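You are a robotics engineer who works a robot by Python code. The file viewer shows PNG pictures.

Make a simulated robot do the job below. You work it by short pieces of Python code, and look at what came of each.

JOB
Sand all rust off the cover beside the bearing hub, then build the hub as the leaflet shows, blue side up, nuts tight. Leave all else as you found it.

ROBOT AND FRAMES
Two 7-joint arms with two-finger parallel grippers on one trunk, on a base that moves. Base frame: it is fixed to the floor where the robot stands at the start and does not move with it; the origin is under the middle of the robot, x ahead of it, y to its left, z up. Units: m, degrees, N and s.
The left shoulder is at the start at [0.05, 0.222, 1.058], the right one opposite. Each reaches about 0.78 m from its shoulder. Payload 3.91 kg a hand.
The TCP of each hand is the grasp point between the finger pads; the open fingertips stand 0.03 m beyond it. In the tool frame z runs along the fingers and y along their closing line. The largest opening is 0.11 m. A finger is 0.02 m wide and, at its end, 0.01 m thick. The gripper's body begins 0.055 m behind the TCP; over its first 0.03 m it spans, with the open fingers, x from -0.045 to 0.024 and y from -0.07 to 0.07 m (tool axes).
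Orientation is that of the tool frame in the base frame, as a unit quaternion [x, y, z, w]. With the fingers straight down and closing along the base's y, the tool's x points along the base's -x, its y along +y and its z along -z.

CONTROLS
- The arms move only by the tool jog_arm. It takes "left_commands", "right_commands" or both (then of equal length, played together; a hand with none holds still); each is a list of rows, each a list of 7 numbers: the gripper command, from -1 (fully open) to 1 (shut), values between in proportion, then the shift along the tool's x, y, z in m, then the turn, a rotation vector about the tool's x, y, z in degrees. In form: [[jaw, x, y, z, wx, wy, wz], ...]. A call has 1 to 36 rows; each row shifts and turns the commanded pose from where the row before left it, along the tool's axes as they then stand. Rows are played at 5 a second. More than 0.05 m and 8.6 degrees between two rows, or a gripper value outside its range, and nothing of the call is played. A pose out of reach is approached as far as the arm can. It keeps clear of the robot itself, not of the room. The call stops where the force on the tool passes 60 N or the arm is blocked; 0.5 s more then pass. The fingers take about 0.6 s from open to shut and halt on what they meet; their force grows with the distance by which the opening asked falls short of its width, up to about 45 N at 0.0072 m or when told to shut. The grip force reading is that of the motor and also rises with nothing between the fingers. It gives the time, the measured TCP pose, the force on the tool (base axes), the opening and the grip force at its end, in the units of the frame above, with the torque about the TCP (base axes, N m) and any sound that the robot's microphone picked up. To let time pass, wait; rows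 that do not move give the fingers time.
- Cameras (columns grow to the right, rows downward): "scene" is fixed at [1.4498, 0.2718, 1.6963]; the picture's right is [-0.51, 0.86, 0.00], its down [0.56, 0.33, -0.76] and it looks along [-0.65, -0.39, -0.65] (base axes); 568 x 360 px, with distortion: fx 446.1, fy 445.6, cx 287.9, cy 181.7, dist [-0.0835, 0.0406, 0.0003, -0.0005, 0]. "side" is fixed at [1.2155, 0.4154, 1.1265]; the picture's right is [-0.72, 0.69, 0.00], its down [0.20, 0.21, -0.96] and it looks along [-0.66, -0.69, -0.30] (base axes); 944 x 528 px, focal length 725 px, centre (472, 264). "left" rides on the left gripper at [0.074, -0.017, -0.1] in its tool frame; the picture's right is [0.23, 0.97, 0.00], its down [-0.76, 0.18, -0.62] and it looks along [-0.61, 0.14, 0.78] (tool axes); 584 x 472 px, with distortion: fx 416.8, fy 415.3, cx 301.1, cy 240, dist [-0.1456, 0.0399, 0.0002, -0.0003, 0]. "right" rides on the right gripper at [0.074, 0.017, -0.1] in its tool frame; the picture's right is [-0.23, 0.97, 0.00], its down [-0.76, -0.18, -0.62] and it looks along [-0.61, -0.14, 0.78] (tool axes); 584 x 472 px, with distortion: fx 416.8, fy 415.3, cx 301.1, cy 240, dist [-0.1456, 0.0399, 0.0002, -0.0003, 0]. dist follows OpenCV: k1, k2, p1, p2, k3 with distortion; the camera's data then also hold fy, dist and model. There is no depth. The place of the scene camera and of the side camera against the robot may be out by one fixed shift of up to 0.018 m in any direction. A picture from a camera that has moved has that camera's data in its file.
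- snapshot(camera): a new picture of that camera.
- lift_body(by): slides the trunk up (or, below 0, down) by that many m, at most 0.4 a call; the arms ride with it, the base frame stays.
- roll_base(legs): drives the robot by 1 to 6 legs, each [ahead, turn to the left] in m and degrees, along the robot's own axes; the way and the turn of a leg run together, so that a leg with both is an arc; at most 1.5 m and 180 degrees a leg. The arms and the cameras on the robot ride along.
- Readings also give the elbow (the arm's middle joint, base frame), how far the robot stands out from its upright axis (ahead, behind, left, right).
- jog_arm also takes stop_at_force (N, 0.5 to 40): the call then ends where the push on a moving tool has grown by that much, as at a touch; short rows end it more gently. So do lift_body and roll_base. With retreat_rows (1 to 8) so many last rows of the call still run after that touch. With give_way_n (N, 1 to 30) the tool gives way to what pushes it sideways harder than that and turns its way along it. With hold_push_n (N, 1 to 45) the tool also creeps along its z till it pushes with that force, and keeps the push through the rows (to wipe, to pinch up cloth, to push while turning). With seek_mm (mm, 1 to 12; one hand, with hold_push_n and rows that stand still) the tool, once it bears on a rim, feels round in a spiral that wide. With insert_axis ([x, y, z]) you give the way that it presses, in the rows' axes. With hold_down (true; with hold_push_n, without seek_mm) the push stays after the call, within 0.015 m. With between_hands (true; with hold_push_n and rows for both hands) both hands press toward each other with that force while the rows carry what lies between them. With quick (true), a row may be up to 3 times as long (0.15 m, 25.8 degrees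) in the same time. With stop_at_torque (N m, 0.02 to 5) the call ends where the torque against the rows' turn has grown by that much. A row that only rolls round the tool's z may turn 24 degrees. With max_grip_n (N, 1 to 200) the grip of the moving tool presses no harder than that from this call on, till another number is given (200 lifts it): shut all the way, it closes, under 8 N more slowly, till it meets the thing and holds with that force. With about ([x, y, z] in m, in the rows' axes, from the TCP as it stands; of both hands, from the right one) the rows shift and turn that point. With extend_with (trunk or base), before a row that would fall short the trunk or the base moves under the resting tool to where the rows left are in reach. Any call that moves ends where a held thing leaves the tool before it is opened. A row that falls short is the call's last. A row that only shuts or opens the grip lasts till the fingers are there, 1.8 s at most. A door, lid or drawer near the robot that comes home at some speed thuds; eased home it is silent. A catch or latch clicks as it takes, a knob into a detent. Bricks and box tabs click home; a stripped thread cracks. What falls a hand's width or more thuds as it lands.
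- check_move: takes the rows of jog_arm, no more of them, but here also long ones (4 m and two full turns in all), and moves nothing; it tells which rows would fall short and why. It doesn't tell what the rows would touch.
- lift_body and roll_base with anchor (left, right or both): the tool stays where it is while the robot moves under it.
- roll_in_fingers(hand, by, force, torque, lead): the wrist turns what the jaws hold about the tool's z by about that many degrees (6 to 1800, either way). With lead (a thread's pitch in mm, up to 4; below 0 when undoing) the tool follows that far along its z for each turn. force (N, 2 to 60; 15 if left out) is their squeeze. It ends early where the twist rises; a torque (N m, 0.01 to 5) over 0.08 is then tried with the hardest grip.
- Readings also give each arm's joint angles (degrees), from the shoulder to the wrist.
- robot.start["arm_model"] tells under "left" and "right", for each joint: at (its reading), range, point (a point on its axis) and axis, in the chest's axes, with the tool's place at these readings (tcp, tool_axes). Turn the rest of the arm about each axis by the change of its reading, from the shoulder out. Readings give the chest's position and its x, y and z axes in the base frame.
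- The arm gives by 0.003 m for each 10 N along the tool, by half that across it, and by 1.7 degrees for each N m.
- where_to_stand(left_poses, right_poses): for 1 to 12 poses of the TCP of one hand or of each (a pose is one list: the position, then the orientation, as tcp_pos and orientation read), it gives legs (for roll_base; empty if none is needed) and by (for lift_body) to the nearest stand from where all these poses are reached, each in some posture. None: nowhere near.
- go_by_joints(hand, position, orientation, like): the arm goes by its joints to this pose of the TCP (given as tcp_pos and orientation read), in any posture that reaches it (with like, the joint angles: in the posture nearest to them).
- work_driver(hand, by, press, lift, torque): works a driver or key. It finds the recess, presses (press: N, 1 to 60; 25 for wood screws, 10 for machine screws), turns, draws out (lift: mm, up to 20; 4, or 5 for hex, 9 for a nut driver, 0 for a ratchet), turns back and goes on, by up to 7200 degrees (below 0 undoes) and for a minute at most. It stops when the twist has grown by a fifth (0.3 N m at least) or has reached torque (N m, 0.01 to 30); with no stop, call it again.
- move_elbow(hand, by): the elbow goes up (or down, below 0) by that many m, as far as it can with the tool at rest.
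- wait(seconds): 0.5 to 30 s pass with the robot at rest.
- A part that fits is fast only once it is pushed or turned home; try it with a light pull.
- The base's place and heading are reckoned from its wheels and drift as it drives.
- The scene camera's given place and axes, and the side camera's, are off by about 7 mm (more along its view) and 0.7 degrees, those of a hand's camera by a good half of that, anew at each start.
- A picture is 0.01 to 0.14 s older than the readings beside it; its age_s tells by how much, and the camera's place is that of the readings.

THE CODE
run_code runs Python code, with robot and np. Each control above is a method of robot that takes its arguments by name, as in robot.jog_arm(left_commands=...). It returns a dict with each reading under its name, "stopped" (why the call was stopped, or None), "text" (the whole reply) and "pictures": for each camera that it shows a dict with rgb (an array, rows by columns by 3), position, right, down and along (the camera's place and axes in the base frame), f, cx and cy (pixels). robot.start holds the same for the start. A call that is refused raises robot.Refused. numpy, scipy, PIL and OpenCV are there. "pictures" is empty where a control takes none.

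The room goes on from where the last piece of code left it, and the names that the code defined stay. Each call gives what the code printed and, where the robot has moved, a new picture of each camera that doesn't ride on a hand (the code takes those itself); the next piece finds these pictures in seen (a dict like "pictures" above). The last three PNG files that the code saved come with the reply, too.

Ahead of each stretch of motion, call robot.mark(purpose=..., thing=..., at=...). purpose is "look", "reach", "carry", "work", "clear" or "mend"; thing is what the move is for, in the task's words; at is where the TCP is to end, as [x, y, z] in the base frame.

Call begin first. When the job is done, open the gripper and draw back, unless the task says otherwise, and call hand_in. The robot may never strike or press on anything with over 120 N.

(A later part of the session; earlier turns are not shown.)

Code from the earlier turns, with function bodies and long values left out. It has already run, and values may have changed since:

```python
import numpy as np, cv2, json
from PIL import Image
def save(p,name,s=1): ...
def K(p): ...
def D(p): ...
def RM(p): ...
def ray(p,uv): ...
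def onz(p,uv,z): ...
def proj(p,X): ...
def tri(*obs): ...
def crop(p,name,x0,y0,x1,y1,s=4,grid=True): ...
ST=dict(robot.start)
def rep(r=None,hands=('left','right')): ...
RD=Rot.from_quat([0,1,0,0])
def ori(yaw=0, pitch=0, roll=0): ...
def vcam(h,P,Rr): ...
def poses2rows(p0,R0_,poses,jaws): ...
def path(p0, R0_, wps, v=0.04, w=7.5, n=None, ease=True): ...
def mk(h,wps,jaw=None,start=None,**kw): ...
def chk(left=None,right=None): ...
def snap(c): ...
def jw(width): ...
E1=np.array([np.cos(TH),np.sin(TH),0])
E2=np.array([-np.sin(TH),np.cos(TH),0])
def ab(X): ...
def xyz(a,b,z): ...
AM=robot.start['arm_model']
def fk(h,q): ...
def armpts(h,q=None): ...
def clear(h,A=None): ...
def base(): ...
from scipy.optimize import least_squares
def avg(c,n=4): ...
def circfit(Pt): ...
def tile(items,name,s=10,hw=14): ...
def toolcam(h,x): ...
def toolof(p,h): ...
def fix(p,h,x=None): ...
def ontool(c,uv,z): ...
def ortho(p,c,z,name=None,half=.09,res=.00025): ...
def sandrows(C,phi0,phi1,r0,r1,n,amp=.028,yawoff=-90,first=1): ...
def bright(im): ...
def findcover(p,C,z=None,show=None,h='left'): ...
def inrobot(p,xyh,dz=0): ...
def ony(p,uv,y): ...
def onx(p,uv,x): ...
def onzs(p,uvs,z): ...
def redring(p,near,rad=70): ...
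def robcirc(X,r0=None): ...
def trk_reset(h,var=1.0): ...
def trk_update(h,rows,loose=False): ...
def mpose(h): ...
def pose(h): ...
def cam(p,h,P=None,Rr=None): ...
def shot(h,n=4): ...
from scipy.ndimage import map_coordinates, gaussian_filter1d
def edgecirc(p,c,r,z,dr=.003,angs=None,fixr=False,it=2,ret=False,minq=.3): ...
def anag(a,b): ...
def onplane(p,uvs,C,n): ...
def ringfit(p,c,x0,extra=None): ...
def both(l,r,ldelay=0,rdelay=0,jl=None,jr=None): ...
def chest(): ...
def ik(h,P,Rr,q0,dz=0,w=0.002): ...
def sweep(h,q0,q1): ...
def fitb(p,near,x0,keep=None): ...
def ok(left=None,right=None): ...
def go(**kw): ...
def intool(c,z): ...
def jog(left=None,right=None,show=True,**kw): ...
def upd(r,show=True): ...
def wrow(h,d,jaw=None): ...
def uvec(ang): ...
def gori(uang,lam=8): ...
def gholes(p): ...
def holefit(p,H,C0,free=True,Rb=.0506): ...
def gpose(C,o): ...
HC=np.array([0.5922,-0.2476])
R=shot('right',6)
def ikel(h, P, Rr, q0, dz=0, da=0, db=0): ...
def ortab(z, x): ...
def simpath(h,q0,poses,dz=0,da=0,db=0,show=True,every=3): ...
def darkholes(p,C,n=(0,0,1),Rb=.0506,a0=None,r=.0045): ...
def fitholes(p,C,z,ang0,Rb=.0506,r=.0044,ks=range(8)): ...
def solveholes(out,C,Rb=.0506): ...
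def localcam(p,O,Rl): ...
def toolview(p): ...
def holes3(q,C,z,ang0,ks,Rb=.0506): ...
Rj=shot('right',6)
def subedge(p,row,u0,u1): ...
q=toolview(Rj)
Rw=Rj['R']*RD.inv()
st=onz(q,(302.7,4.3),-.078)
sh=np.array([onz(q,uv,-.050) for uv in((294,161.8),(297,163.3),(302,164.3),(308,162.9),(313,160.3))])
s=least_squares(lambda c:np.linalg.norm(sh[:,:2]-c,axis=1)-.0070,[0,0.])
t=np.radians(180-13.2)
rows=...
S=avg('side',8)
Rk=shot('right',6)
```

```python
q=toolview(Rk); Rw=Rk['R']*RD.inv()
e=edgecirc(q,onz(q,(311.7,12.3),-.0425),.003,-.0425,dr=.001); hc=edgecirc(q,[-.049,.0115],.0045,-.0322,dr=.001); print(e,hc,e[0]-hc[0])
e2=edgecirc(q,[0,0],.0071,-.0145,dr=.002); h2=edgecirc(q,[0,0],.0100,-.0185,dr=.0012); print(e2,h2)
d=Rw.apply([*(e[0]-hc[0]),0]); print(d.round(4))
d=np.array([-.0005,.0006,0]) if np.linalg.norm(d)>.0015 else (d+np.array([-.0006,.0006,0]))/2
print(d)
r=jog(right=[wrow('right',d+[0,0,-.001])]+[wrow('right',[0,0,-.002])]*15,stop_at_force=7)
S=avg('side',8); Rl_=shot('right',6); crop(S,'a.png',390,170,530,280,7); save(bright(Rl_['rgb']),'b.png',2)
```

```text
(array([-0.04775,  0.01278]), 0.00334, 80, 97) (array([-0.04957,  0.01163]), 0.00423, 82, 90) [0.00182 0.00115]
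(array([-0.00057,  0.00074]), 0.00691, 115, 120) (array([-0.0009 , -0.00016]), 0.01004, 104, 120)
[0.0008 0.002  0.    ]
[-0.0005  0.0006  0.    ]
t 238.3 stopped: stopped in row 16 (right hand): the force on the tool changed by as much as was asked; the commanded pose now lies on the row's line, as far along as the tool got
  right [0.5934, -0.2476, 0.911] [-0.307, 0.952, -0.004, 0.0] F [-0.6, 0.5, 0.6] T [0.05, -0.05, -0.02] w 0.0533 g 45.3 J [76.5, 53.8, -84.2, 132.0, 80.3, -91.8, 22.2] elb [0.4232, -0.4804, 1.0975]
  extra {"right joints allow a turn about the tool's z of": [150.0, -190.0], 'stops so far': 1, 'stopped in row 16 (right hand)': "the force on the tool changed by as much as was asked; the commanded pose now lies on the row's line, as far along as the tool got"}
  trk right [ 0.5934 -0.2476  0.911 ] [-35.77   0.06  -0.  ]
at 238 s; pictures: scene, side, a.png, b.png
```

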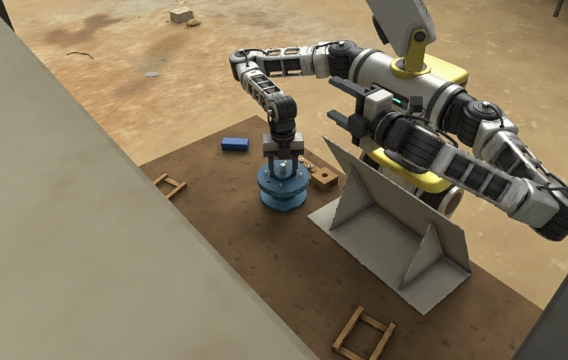

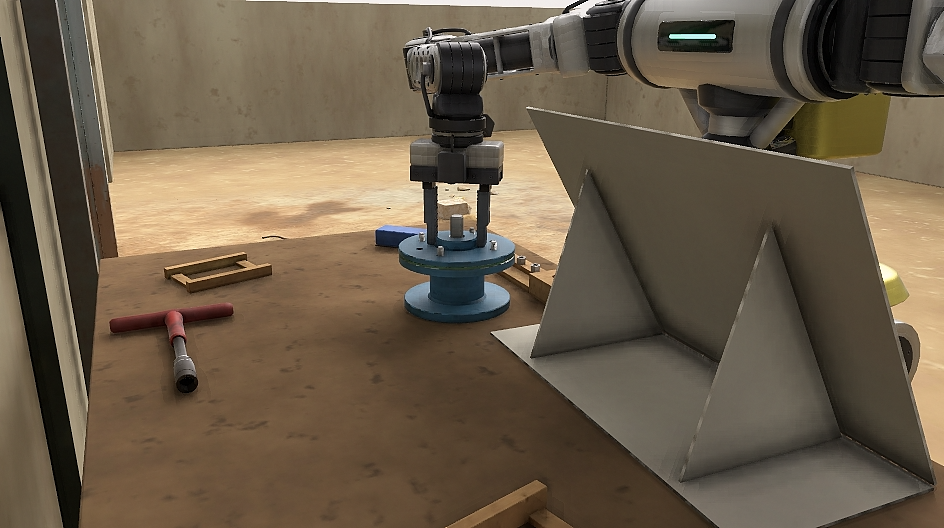

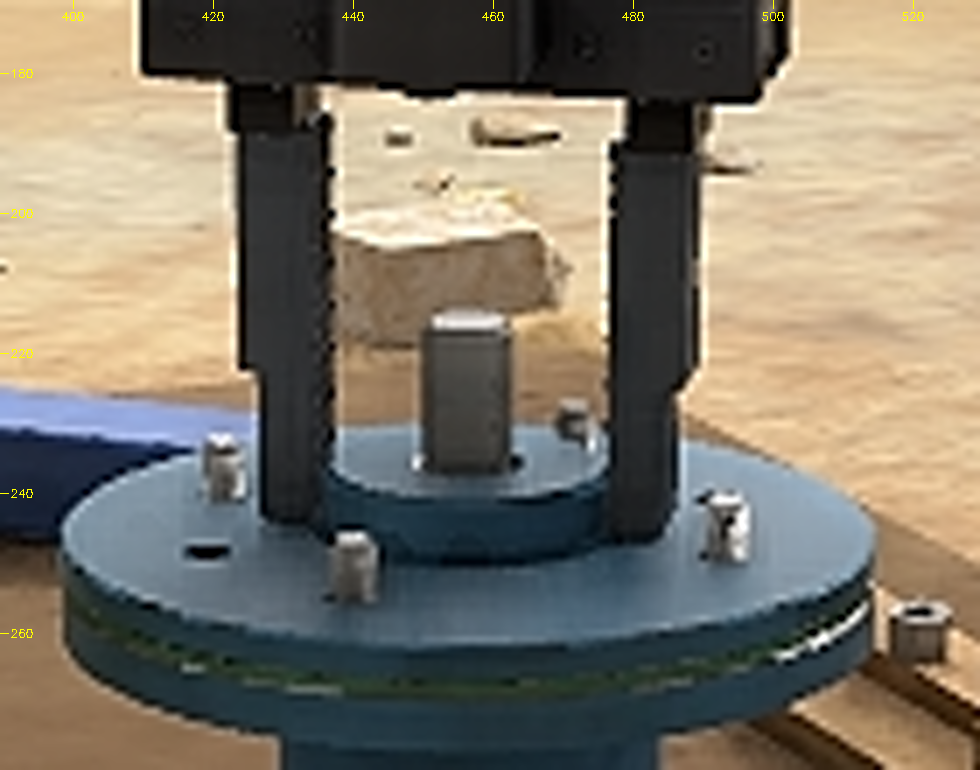

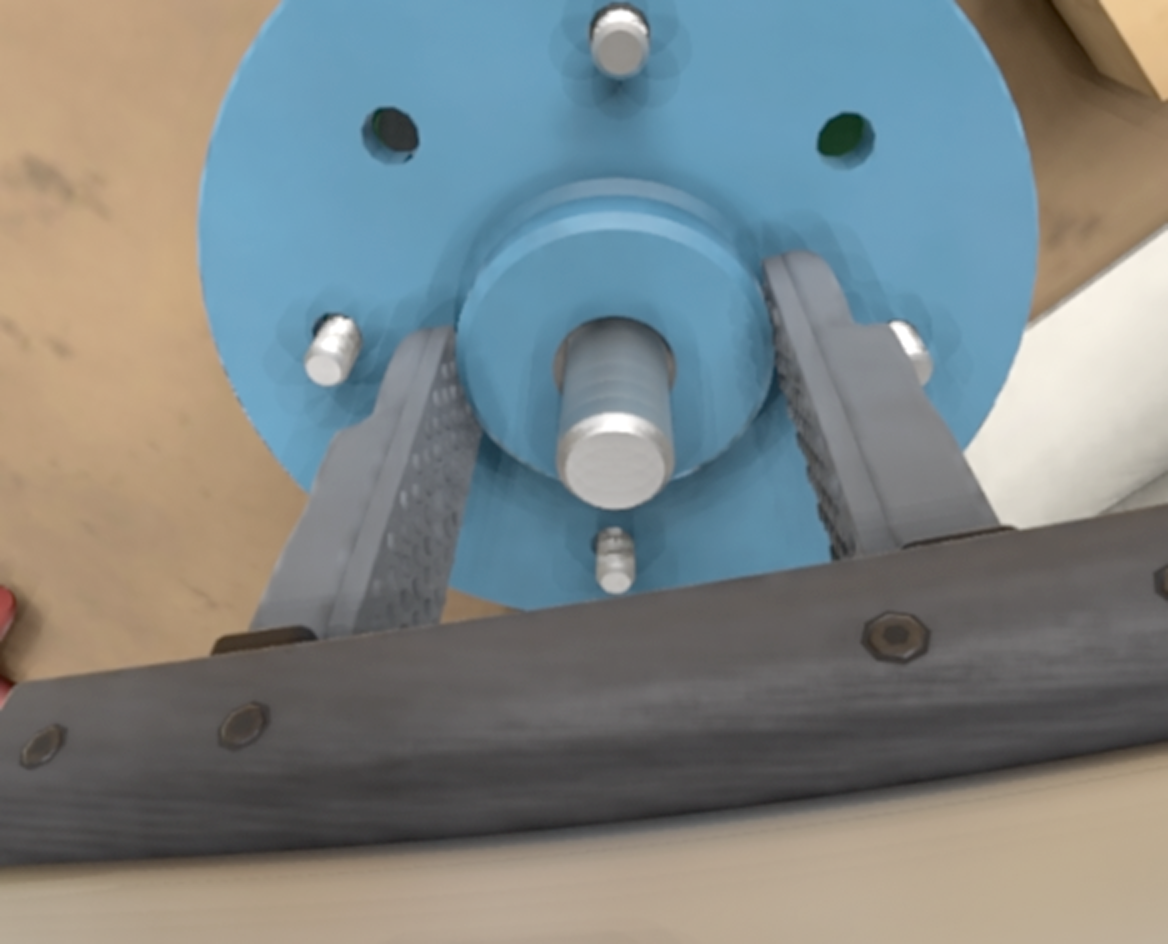

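```python
robot.mark(purpose='work',thing='cover (press home)',at=[float(v) for v in pose('right')[0]])
S0_=S
r=jog(right=[wrow('right',[0,0,-.002])]*6,stop_at_force=22)
S=avg('side',8); crop(S,'a.png',390,200,530,280,7); crop(S0_,'b.png',390,200,530,280,7)
for p in(S0_,S): print(np.asarray(p['rgb']).astype(float)[258:278,450:464].mean(1).round(0).astype(int).tolist())
```

```text
t 240.0 stopped: stopped in row 6 (right hand): the force on the tool changed by as much as was asked; the commanded pose now lies on the row's line, as far along as the tool got
  right [0.5935, -0.2476, 0.9108] [-0.31, 0.951, -0.002, 0.002] F [-1.2, 0.2, -0.5] T [0.08, 0.0, 0.06] w 0.0533 g 44.5 J [76.2, 53.9, -83.9, 132.0, 80.4, -91.6, 21.6] elb [0.4221, -0.4772, 1.0981]
  extra {"right joints allow a turn about the tool's z of": [150.0, -190.0], 'stops so far': 1, 'stopped in row 6 (right hand)': "the force on the tool changed by as much as was asked; the commanded pose now lies on the row's line, as far along as the tool got"}
  trk right [ 0.5934 -0.2476  0.9108] [-3.583e+01  3.000e-02  4.000e-02]
[[82, 101, 115], [84, 103, 117], [86, 105, 119], [101, 121, 135], [36, 55, 67], [21, 38, 46], [27, 43, 49], [31, 48, 52], [32, 48, 48], [28, 43, 34], [44, 59, 44], [38, 50, 41], [37, 52, 53], [36, 53, 61], [31, 50, 58], [32, 51, 59], [33, 51, 59], [32, 51, 59], [36, 55, 63], [25, 43, 51]]
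[[81, 101, 115], [82, 102, 116], [85, 105, 119], [99, 119, 133], [36, 56, 67], [21, 38, 46], [27, 43, 49], [31, 48, 52], [32, 48, 48], [28, 43, 34], [45, 59, 44], [38, 50, 40], [37, 51, 53], [36, 54, 61], [31, 50, 58], [32, 51, 59], [33, 51, 59], [32, 51, 59], [36, 55, 64], [25, 43, 51]]
at 240 s; pictures: scene, side, a.png, b.png
```

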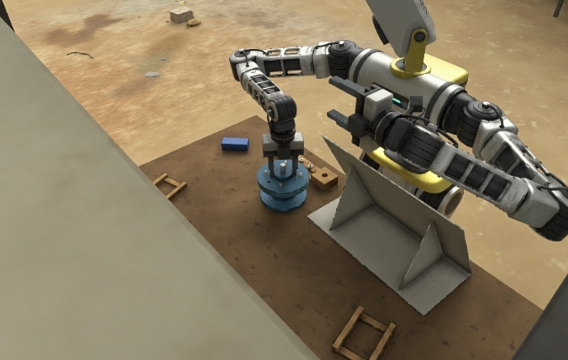

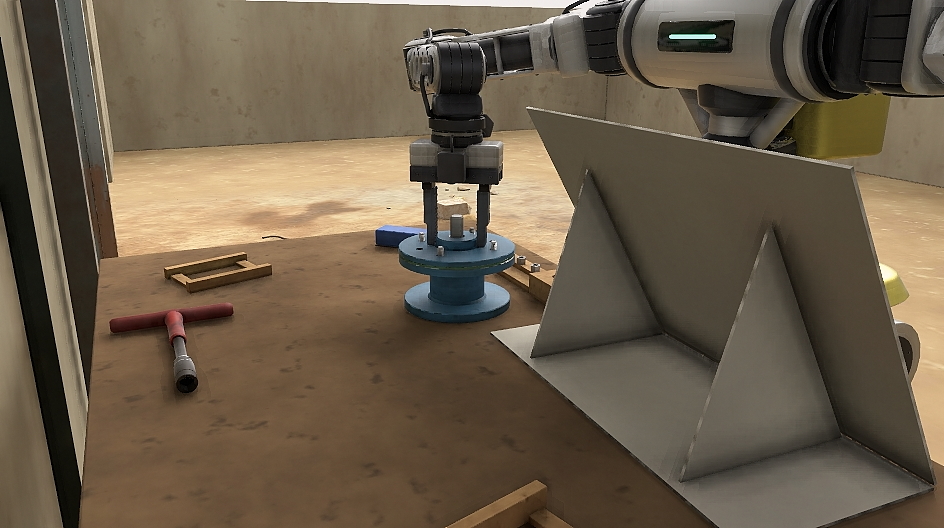

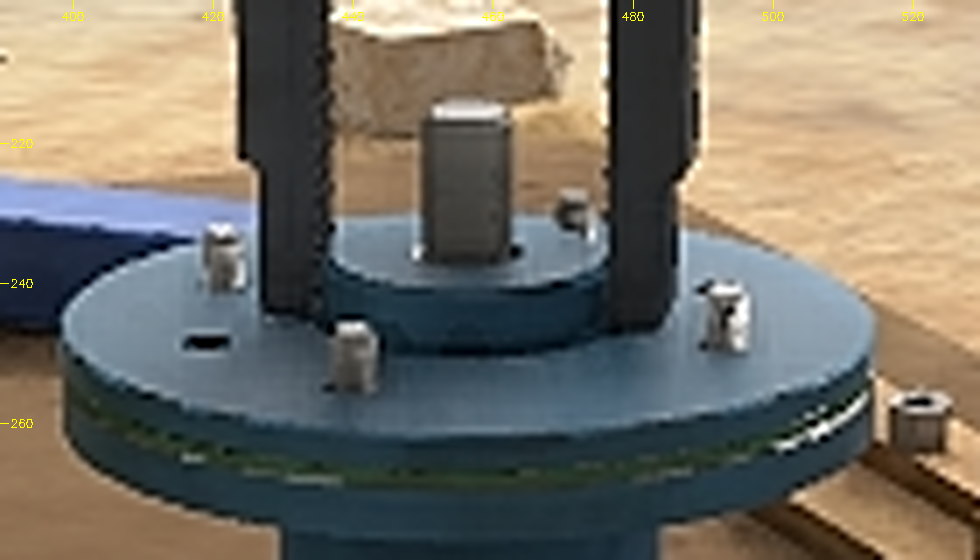

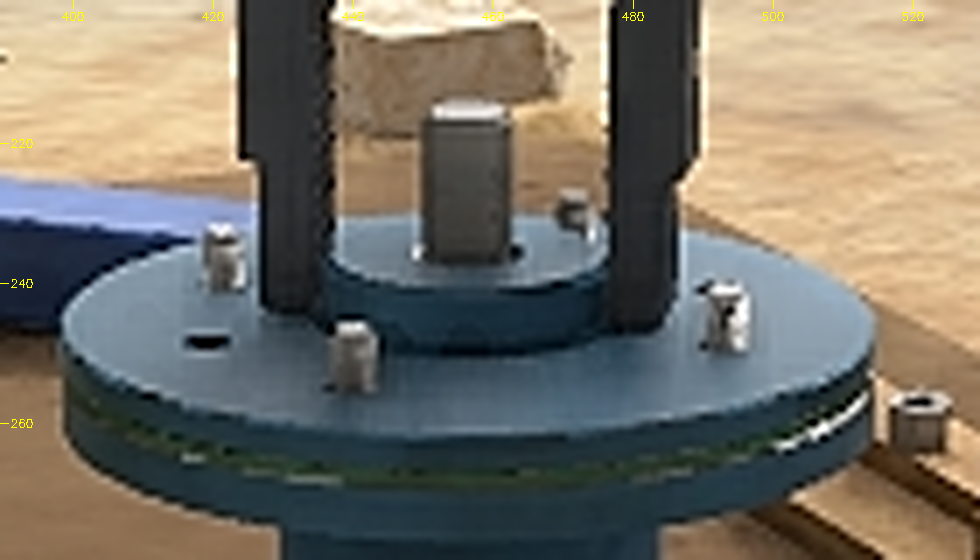

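```python
qr=np.array(ST['right_joint angles'],float); lo,hi=np.array(AM['right']['range']).T
NB=[-.172,-.129,-.086,-.043]
for da,dz in((-.076,0),(-.10,0),(-.076,.09),(-.12,0)):
    print('== da',da,'dz',dz)
    off=da*E1
    for nm,P,yaw in[('nut%d'%i,xyz(.515,b,.85),y) for i,b in enumerate(NB) for y in(22,)]+[('nut hi',xyz(.515,-.086,.96),22),('C',xyz(.607,.012,.915),112),('A',xyz(.679,.012,.915),22)]:
        q,e=ik('right',P-off,ori(yaw),qr,dz,w=.02); A=armpts('right',q)+off+[0,0,dz]
        print('  ',nm,q.round(0),e,'elb',ab(A[3]).round(2))
r=robot.where_to_stand(right_poses=[[*map(float,xyz(.515,b,.85)),*map(float,ori(22).as_quat())] for b in NB]+[[*map(float,xyz(.515,-.086,.96)),*map(float,ori(22).as_quat())]]); print(r['text'])
ims=[cv2.resize(np.asarray(globals()[k]['rgb']).astype(np.uint8),(292,236)) for k in ['R26','R27','R28','R29','R30','R31','R32','R33','R34','R35','R36','R37','R38','R39','R40','R41']]
Image.fromarray(np.vstack([np.hstack(ims[i:i+4]) for i in range(0,16,4)])).save('b.png')
```

```text
== da -0.076 dz 0
   nut0 [ 68.  88. -92. 136.  71. -74.   8.] 0.01 elb [ 0.33 -0.37  1.13]
   nut1 [ 67.  80. -92. 139.  69. -77.  19.] 0.01 elb [ 0.37 -0.37  1.11]
   nut2 [ 66.  71. -91. 140.  67. -81.  29.] 0.0 elb [ 0.41 -0.35  1.09]
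   nut3 [ 65.  60. -90. 140.  66. -86.  38.] 0.0 elb [ 0.45 -0.32  1.07]
   nut hi [ 82.  72. -78. 144.  92. -94.  30.] 1.92 elb [ 0.41 -0.35  1.13]
   C [ 80.  44. -86. 121.  82. -91. -55.] 0.01 elb [ 0.53 -0.27  1.1 ]
   A [ 79.  38. -83. 104.  82. -92.  23.] 0.0 elb [ 0.54 -0.24  1.1 ]
== da -0.1 dz 0
   nut0 [ 68.  85. -91. 131.  73. -75.   7.] 0.01 elb [ 0.32 -0.37  1.12]
   nut1 [ 68.  77. -90. 134.  71. -78.  17.] 0.0 elb [ 0.36 -0.36  1.11]
   nut2 [ 67.  68. -90. 135.  69. -82.  27.] 0.0 elb [ 0.4  -0.34  1.09]
   nut3 [ 67.  59. -89. 135.  68. -85.  35.] 0.0 elb [ 0.43 -0.32  1.07]
   nut hi [ 81.  70. -78. 139.  91. -95.  27.] 0.0 elb [ 0.4  -0.35  1.13]
   C [ 81.  42. -86. 116.  83. -91. -59.] 0.01 elb [ 0.51 -0.26  1.1 ]
   A [ 80.  36. -83.  98.  82. -92.  19.] 0.01 elb [ 0.52 -0.23  1.1 ]
== da -0.076 dz 0.09
   nut0 [ 57.  80. -99. 126.  58. -61.  13.] 0.01 elb [ 0.36 -0.37  1.19]
   nut1 [ 56.  73. -98. 128.  55. -66.  22.] 0.01 elb [ 0.39 -0.35  1.17]
   nut2 [ 55.  65. -97. 129.  52. -71.  30.] 0.01 elb [ 0.42 -0.34  1.15]
   nut3 [ 54.  56. -96. 129.  51. -76.  37.] 0.01 elb [ 0.45 -0.31  1.12]
   nut hi [ 68.  72. -89. 142.  71. -84.  29.] 0.0 elb [ 0.41 -0.35  1.19]
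   C [ 74.  42. -97. 116.  71. -80. -55.] 0.01 elb [ 0.53 -0.26  1.16]
   A [ 70.  37. -88.  99.  73. -83.  21.] 0.01 elb [ 0.54 -0.24  1.15]
== da -0.12 dz 0
   nut0 [ 69.  82. -90. 128.  75. -76.   6.] 0.01 elb [ 0.32 -0.37  1.12]
   nut1 [ 68.  75. -89. 130.  72. -78.  15.] 0.0 elb [ 0.35 -0.36  1.1 ]
   nut2 [ 68.  66. -89. 131.  71. -82.  24.] 0.0 elb [ 0.38 -0.34  1.09]
   nut3 [ 68.  57. -88. 131.  70. -85.  32.] 0.0 elb [ 0.42 -0.31  1.07]
   nut hi [ 81.  68. -78. 135.  90. -95.  25.] 0.0 elb [ 0.39 -0.34  1.12]
   C [ 81.  41. -86. 111.  83. -91. -62.] 0.01 elb [ 0.49 -0.25  1.1 ]
   A [ 80.  34. -83.  92.  82. -92.  16.] 0.01 elb [ 0.51 -0.22  1.1 ]
legs: [[0.0, 45.0], [-0.1061, 0.0], [0.0, -45.0]]
by: 0.0
at 240 s; pictures: scene, side, b.png
```

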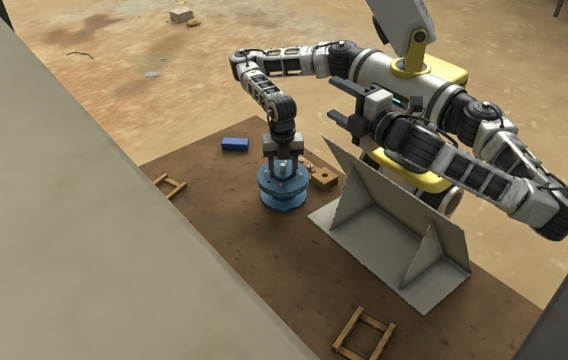

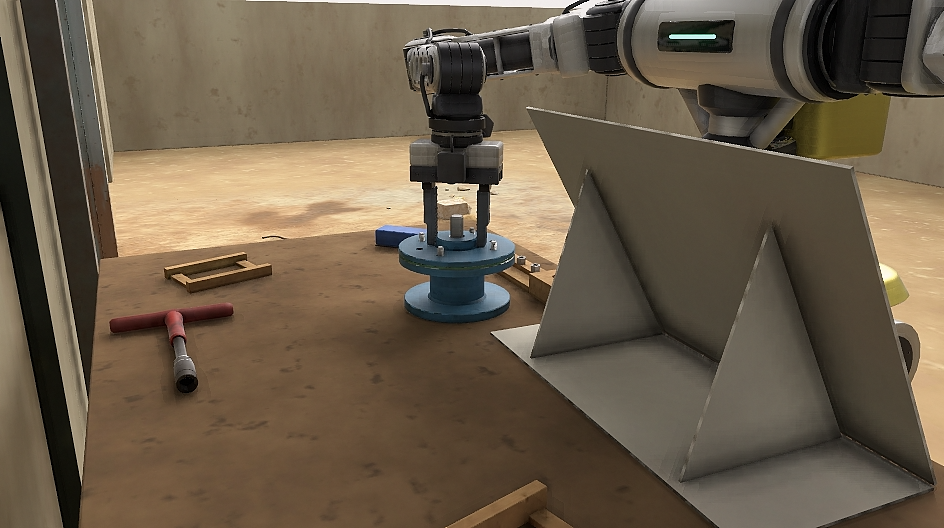

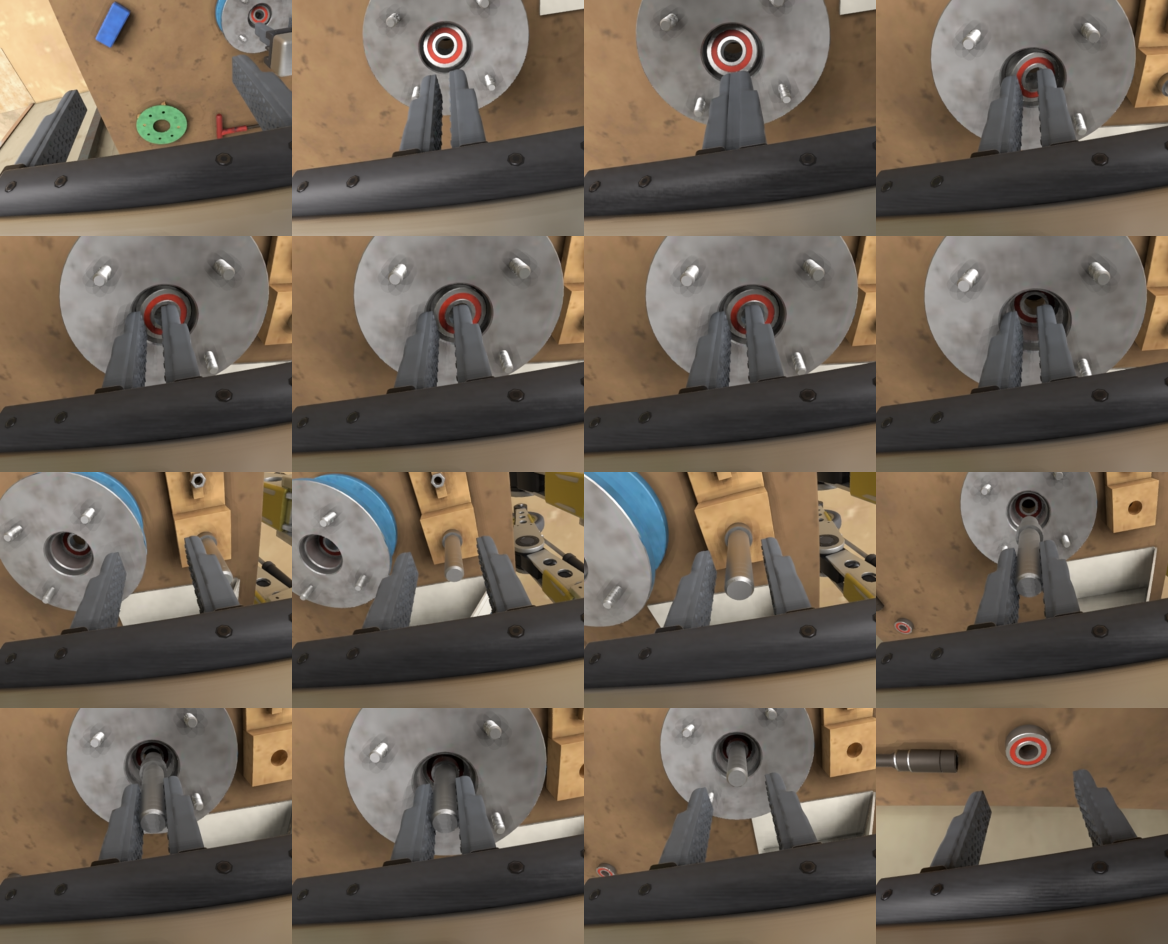

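```python
P,Rr=pose('right')
robot.mark(purpose='clear',thing='cover',at=[float(P[0]),float(P[1]),.97])
j=jw(.061)
rows=[[j,0,0,0,0,0,0]]*2+mk('right',[(P+[0,0,.045],Rr),(xyz(.635,-.07,.97),ori(35))],jaw=j,v=.02)
for x in rows[-2:]: x[0]=jw(.04)
r=go(right=rows)
robot.mark(purpose='reach',thing='first nut',at=[float(v) for v in xyz(.515,-.086,.85)])
r=robot.roll_base(legs=[[-.11,0]]); upd(r); trk_reset('left'); trk_reset('right'); print(base(),clear('left'),clear('right'))
Rm_=shot('right',6); save(bright(Rm_['rgb']),'b.png',2); S=avg('side',8); crop(S,'a.png',390,200,570,300,6)
```

```text
t 242.3 stopped: None
  right [0.5709, -0.2883, 0.9709] [-0.303, 0.953, 0.002, -0.001] F [-0.3, 0.1, -0.4] T [0.0, 0.02, 0.0] w 0.0405 g 0.1 J [81.9, 64.0, -76.1, 134.7, 92.3, -97.2, 15.4] elb [0.3757, -0.4962, 1.1246]
  extra {"right joints allow a turn about the tool's z of": [150.0, -180.0], 'stops so far': 1}
  trk right [ 0.5709 -0.2874  0.9705] [-3.504e+01  1.000e-02 -4.000e-02]
t 243.3 stopped: None
  left [0.6287, 0.0119, 1.2615] [-0.128, -0.695, 0.696, 0.126] F [-0.3, -0.3, 1.0] T [-0.01, -0.04, 0.08] w 0.0639 g 0.2 J [88.3, 61.0, -63.9, 112.9, -17.7, 42.8, -145.1] elb [0.6031, 0.4367, 1.1433]
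  right [0.4626, -0.2473, 0.9716] [-0.302, 0.953, -0.002, 0.001] F [-0.2, 0.1, 0.4] T [-0.02, -0.01, 0.01] w 0.0405 g 0.0 J [82.0, 64.0, -76.2, 134.8, 92.2, -97.2, 15.6] elb [0.269, -0.4528, 1.1259]
  extra {'stops so far': 1}
(array([0.2103, 0.1443]), 0.5999999999999979) [0.25, 0.182, 0.202] [0.377, 0.198, 0.15]
at 243 s; pictures: scene, side, b.png, a.png
```

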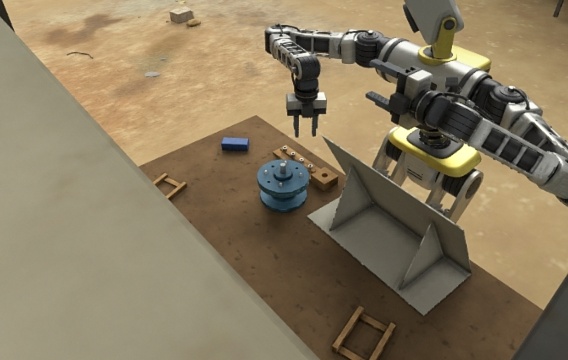

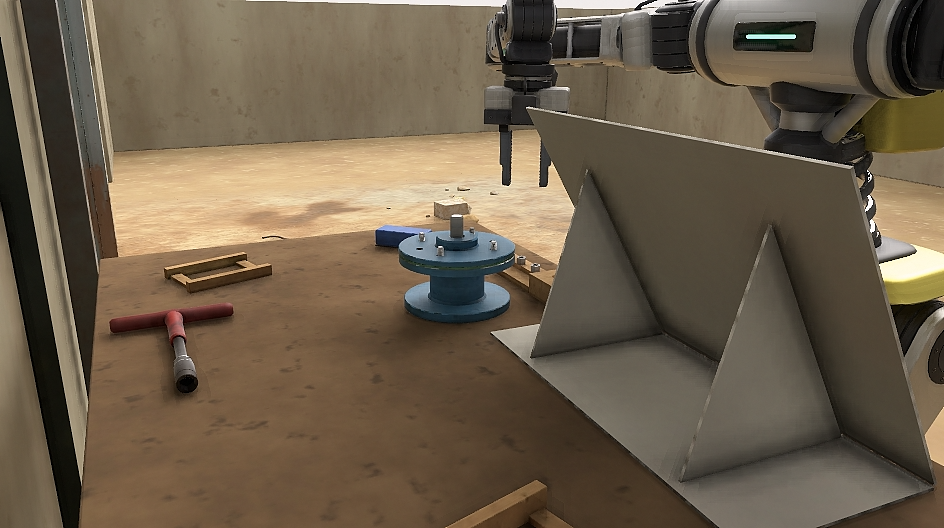

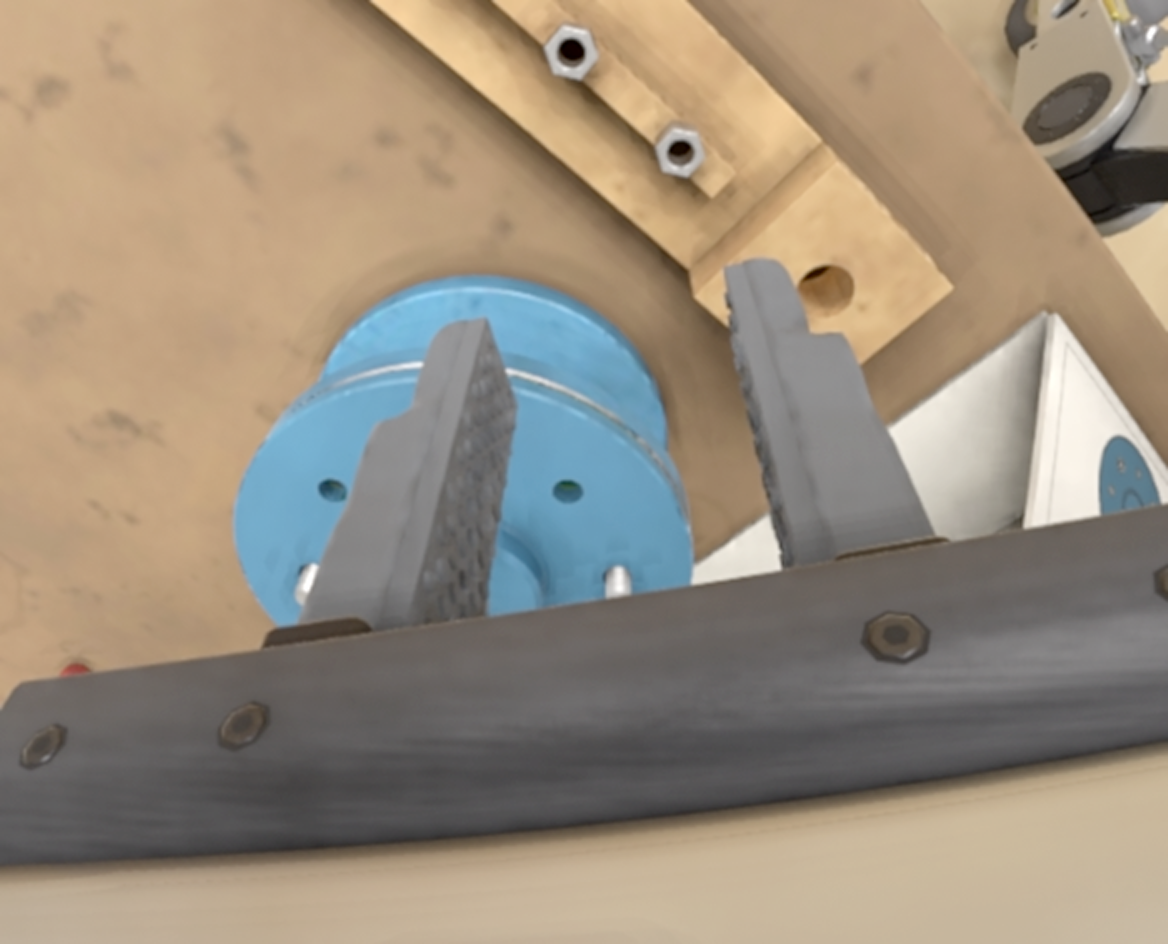

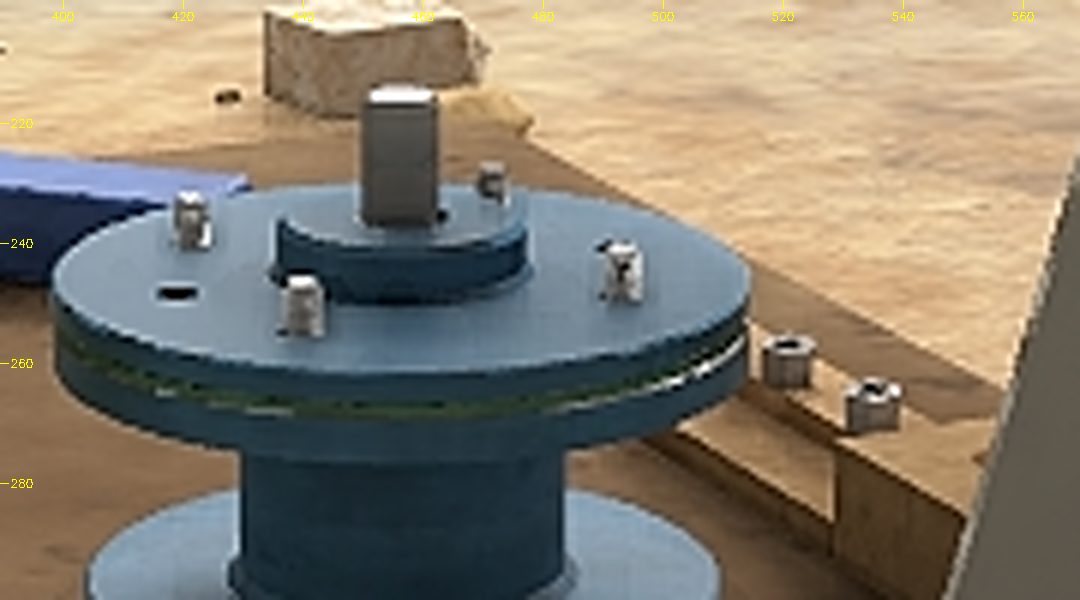

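```python
def hexfit(p,uv,z,name=None,af=.013,fixaf=False):
    c0=onz(p,uv,z)[:2]; im=np.asarray(p['rgb']).astype(float); s=(im[...,2]-im[...,0])/(im.sum(2)+30)
    angs=np.radians(np.arange(0,360,4.)); U=np.c_[np.cos(angs),np.sin(angs)]; rr=np.linspace(.005,.010,61)
    X=c0+U[:,None]*rr[None,:,None]; q=proj(p,np.c_[X.reshape(-1,2),np.full(X.size//2,z)]).reshape(len(angs),61,2)
    pr=np.stack([map_coordinates(im[...,j],[q[...,1],q[...,0]],order=3,mode='nearest') for j in range(3)],-1)
    g=-gaussian_filter1d(pr[...,2],1.5,axis=1,order=1); j=g[:,3:-3].argmax(1)+3; Pt=c0+U*rr[j][:,None]
    def res(x):
        N=np.c_[np.cos(x[2]+np.arange(6)*np.pi/3),np.sin(x[2]+np.arange(6)*np.pi/3)]; return ((Pt-x[:2])@N.T).max(1)-x[3]/2
    best=min((least_squares(res,[*c0,t,af],loss='cauchy',f_scale=.0002,x_scale=[.001,.001,.1,.001]) for t in np.radians([0,15,30,45])),key=lambda s:s.cost); x=best.x
    if name:
        o=ortho(p,c0,z,None,half=.015,res=.00005)
        t=x[2]+np.pi/6+np.arange(7)*np.pi/3; V=x[:2]+x[3]/np.sqrt(3)*np.c_[np.cos(t),np.sin(t)]-c0
        cv2.polylines(o,[np.c_[(.015-V@E2[:2])/.00005,(.015-V@E1[:2])/.00005].round().astype(np.int32)],False,(255,0,0),1); Image.fromarray(o).save(name)
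    return x[:2].round(4),round(np.degrees(x[2])%60,1),round(x[3],4),int((np.abs(best.fun)<.0003).sum())
for uv,n in(((285.7,26),'a.png'),((340,75.5),'b.png')):
    h=hexfit(Rm_,uv,.826,n); print(h,ab([*h[0],0]).round(4))
print(onz(Rm_,(166.3,245),.8765).round(4),onz(Rm_,(283.7,245.5),.8765).round(4))
for uv,t in(((166.3,245),268),((283.7,245.5),178)):
    X=onz(Rm_,uv,.8765); a=np.radians(t-20.4); print(X[:2]-.0506*np.array([np.cos(a),np.sin(a)]))
```

```text
(array([ 0.4428, -0.2684]), np.float64(10.8), np.float64(0.013), 89) [ 0.5086 -0.0972  0.    ]
(array([ 0.4568, -0.229 ]), np.float64(11.0), np.float64(0.0131), 88) [ 0.508  -0.0554  0.    ]
[ 0.5771 -0.2936  0.8765] [ 0.5497 -0.2265  0.8765]
[ 0.59638671 -0.24682521]
[ 0.59647607 -0.24578139]
at 243 s; pictures: a.png, b.png
```

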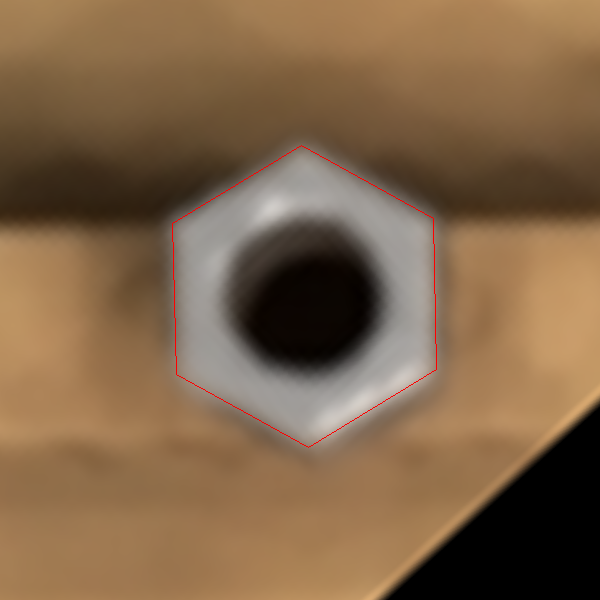

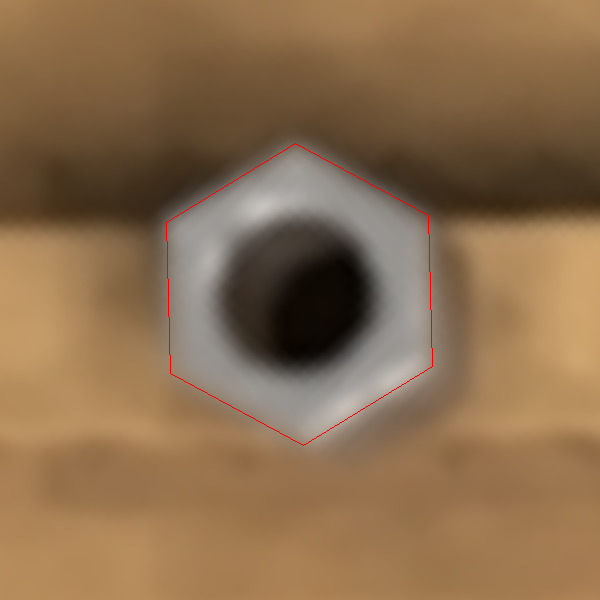

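```python
N2=np.array([.4428,-.2684]); ON=ori(41)
robot.mark(purpose='reach',thing='first nut',at=[float(N2[0]),float(N2[1]),.849])
r=go(right=mk('right',[(np.r_[N2,.93],ON),(np.r_[N2,.868],ON)],jaw=jw(.026),v=.025))
Rn=shot('right',6); save(bright(Rn['rgb']),'b.png',2)
for z in(.824,.826,.828):
    uv=proj(Rn,[*N2,z])[0]; print(z,uv.round(1),hexfit(Rn,uv,z,'a.png' if z==.826 else None))
S=avg('side',8); crop(S,'c.png',480,200,570,300,8)
```

```text
t 245.0 stopped: None
  right [0.4438, -0.2703, 0.8664] [-0.351, 0.936, 0.0, -0.001] F [-0.1, -0.2, -0.3] T [-0.02, 0.02, 0.0] w 0.0262 g 0.0 J [66.5, 70.4, -84.9, 134.7, 72.5, -83.6, 4.1] elb [0.2279, -0.4583, 1.0944]
  extra {"right joints allow a turn about the tool's z of": [170.0, -170.0], 'stops so far': 1}
  trk right [ 0.4433 -0.2694  0.8672] [-4.106e+01  5.000e-02 -2.000e-02]
0.824 [310.1 153.1] (array([ 0.4437, -0.2691]), np.float64(10.7), np.float64(0.0135), 90)
0.826 [310.2 155.5] (array([ 0.4429, -0.2696]), np.float64(10.6), np.float64(0.0133), 90)
0.828 [310.3 158. ] (array([ 0.442, -0.27 ]), np.float64(10.6), np.float64(0.0131), 82)
at 245 s; pictures: scene, side, b.png, a.png, c.png
```

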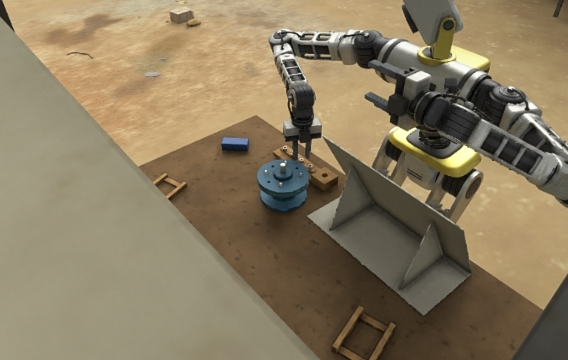

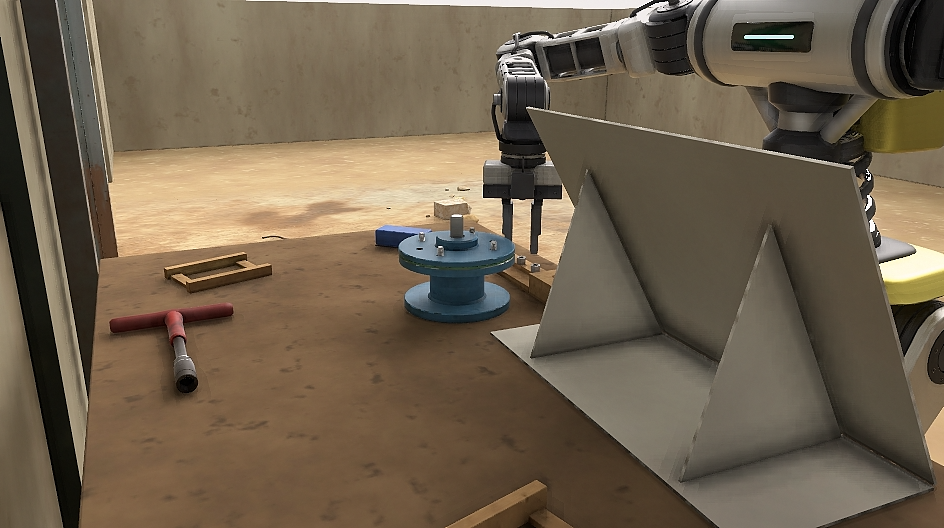

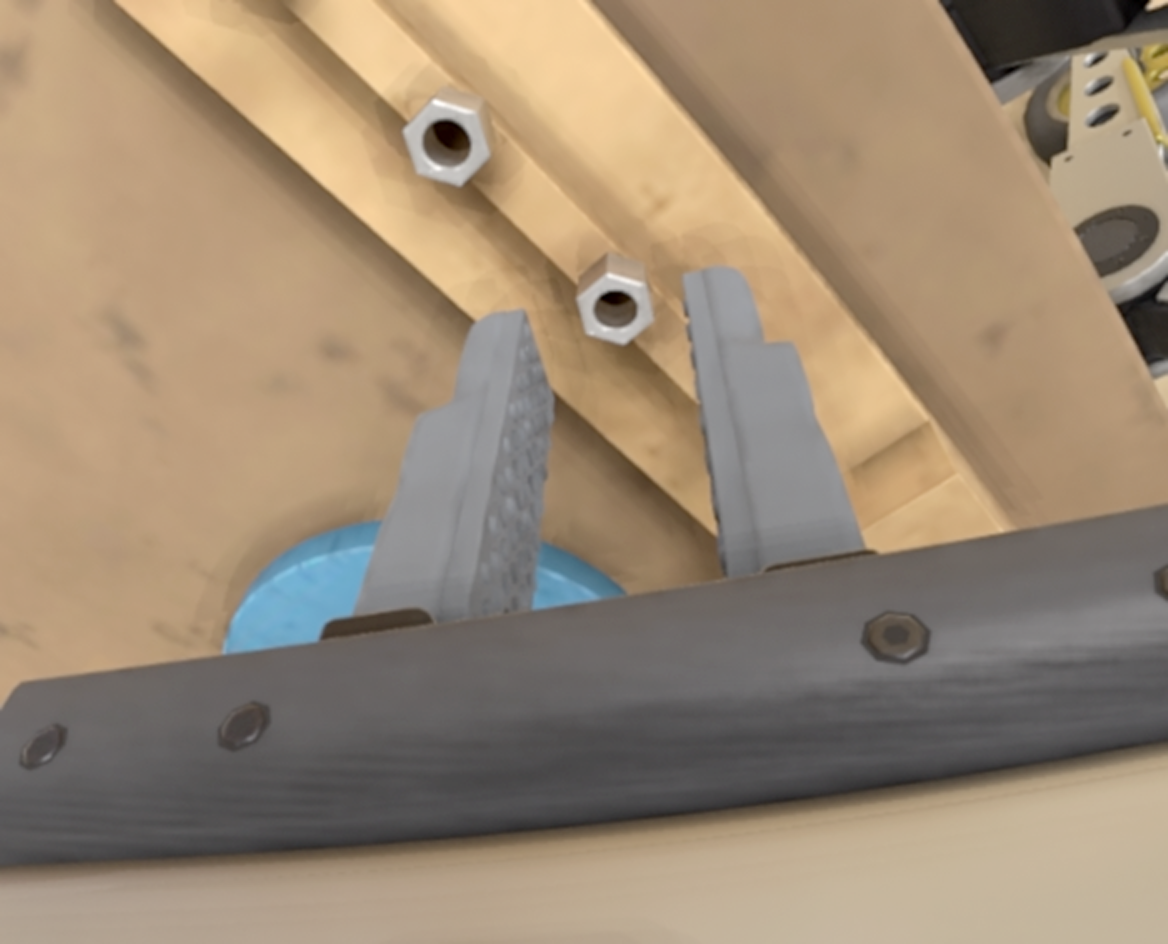

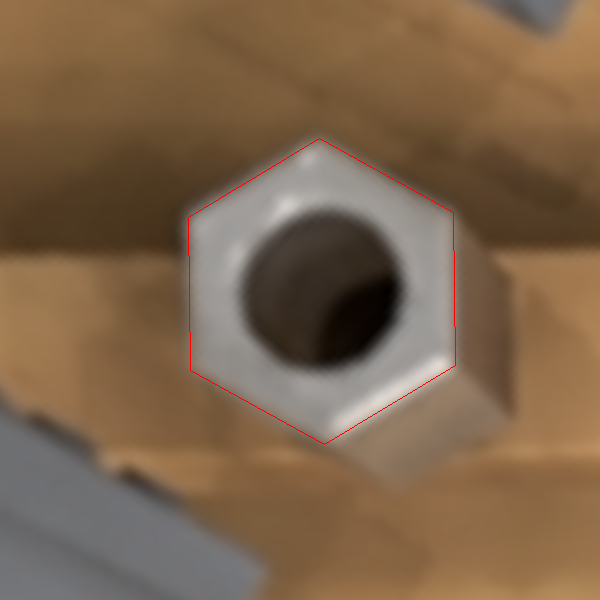

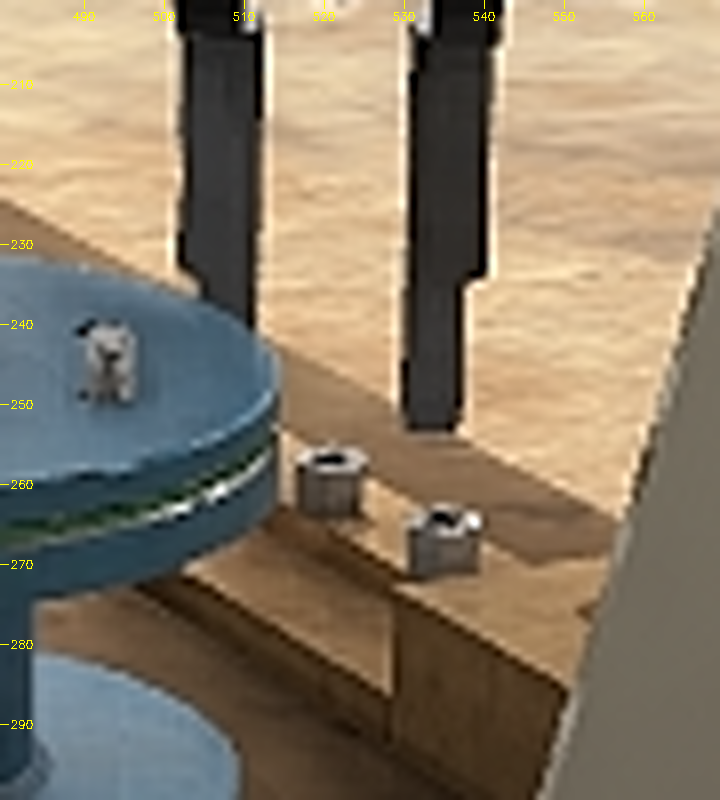

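```python
N1=hexfit(Rn,(223.5,71),.828); print(N1,ab([*N1[0],0]))
P,Rr=pose('right')
r=go(right=mk('right',[(np.array([.4423,-.2698,.8515]),ON)],jaw=jw(.024),v=.008))
r=jog(right=[[1,0,0,0,0,0,0]],max_grip_n=20)
HC=np.array([.594,-.2468])
def stud(t): a=np.radians(t-20.4); return HC+.0506*np.array([np.cos(a),np.sin(a)])
robot.mark(purpose='carry',thing='first nut',at=[*map(float,stud(223)),.925])
P,Rr=pose('right')
r=go(right=mk('right',[(P+[0,0,.03],ON),(np.r_[P[:2]*.7+.3*stud(223),.94],ON),(np.r_[stud(223),.936],ON)],v=.025))
Ro=shot('right',6); save(bright(Ro['rgb']),'b.png',2); S=avg('side',8); crop(S,'c.png',430,190,520,270,9)
```

```text
(array([ 0.428 , -0.3092]), np.float64(10.3), np.float64(0.0129), 90) [ 0.5089 -0.1406  0.    ]
t 245.9 stopped: None
  right [0.4435, -0.2698, 0.8509] [-0.351, 0.936, 0.0, -0.001] F [0.2, -0.4, 0.2] T [-0.01, 0.03, -0.01] w 0.0244 g 0.0 J [64.6, 69.9, -86.1, 133.5, 70.0, -81.7, 3.9] elb [0.2295, -0.4583, 1.0891]
  extra {"right joints allow a turn about the tool's z of": [170.0, -170.0], 'stops so far': 1}
  trk right [ 0.4427 -0.2698  0.8513] [-4.104e+01  4.000e-02 -1.000e-02]
t 247.2 stopped: None
  right [0.4435, -0.27, 0.8507] [-0.351, 0.936, 0.0, -0.001] F [0.0, -0.6, 0.3] T [0.01, 0.0, 0.02] w 0.0123 g 15.9 J [64.5, 69.9, -86.1, 133.4, 69.9, -81.7, 3.9] elb [0.2295, -0.4583, 1.0891]
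  extra {'left_mean force': [-0.05, 0.02, -0.21], 'right_mean force': [0.01, 0.09, 0.2], "right joints allow a turn about the tool's z of": [170.0, -170.0], 'stops so far': 1}
  trk right [ 0.4429 -0.2699  0.8511] [-4.106e+01  6.000e-02 -2.000e-02]
t 249.3 stopped: None
  right [0.55, -0.2658, 0.9371] [-0.35, 0.937, 0.003, -0.002] F [-0.7, -0.3, 0.1] T [0.02, -0.01, 0.0] w 0.0122 g 17.8 J [78.3, 53.1, -78.6, 115.2, 85.1, -94.8, 0.3] elb [0.3229, -0.4433, 1.1035]
  extra {"right joints allow a turn about the tool's z of": [170.0, -170.0], 'stops so far': 1}
  trk right [ 0.548  -0.2661  0.9363] [-4.099e+01  2.000e-02 -9.000e-02]
at 249 s; pictures: scene, side, b.png, c.png
```

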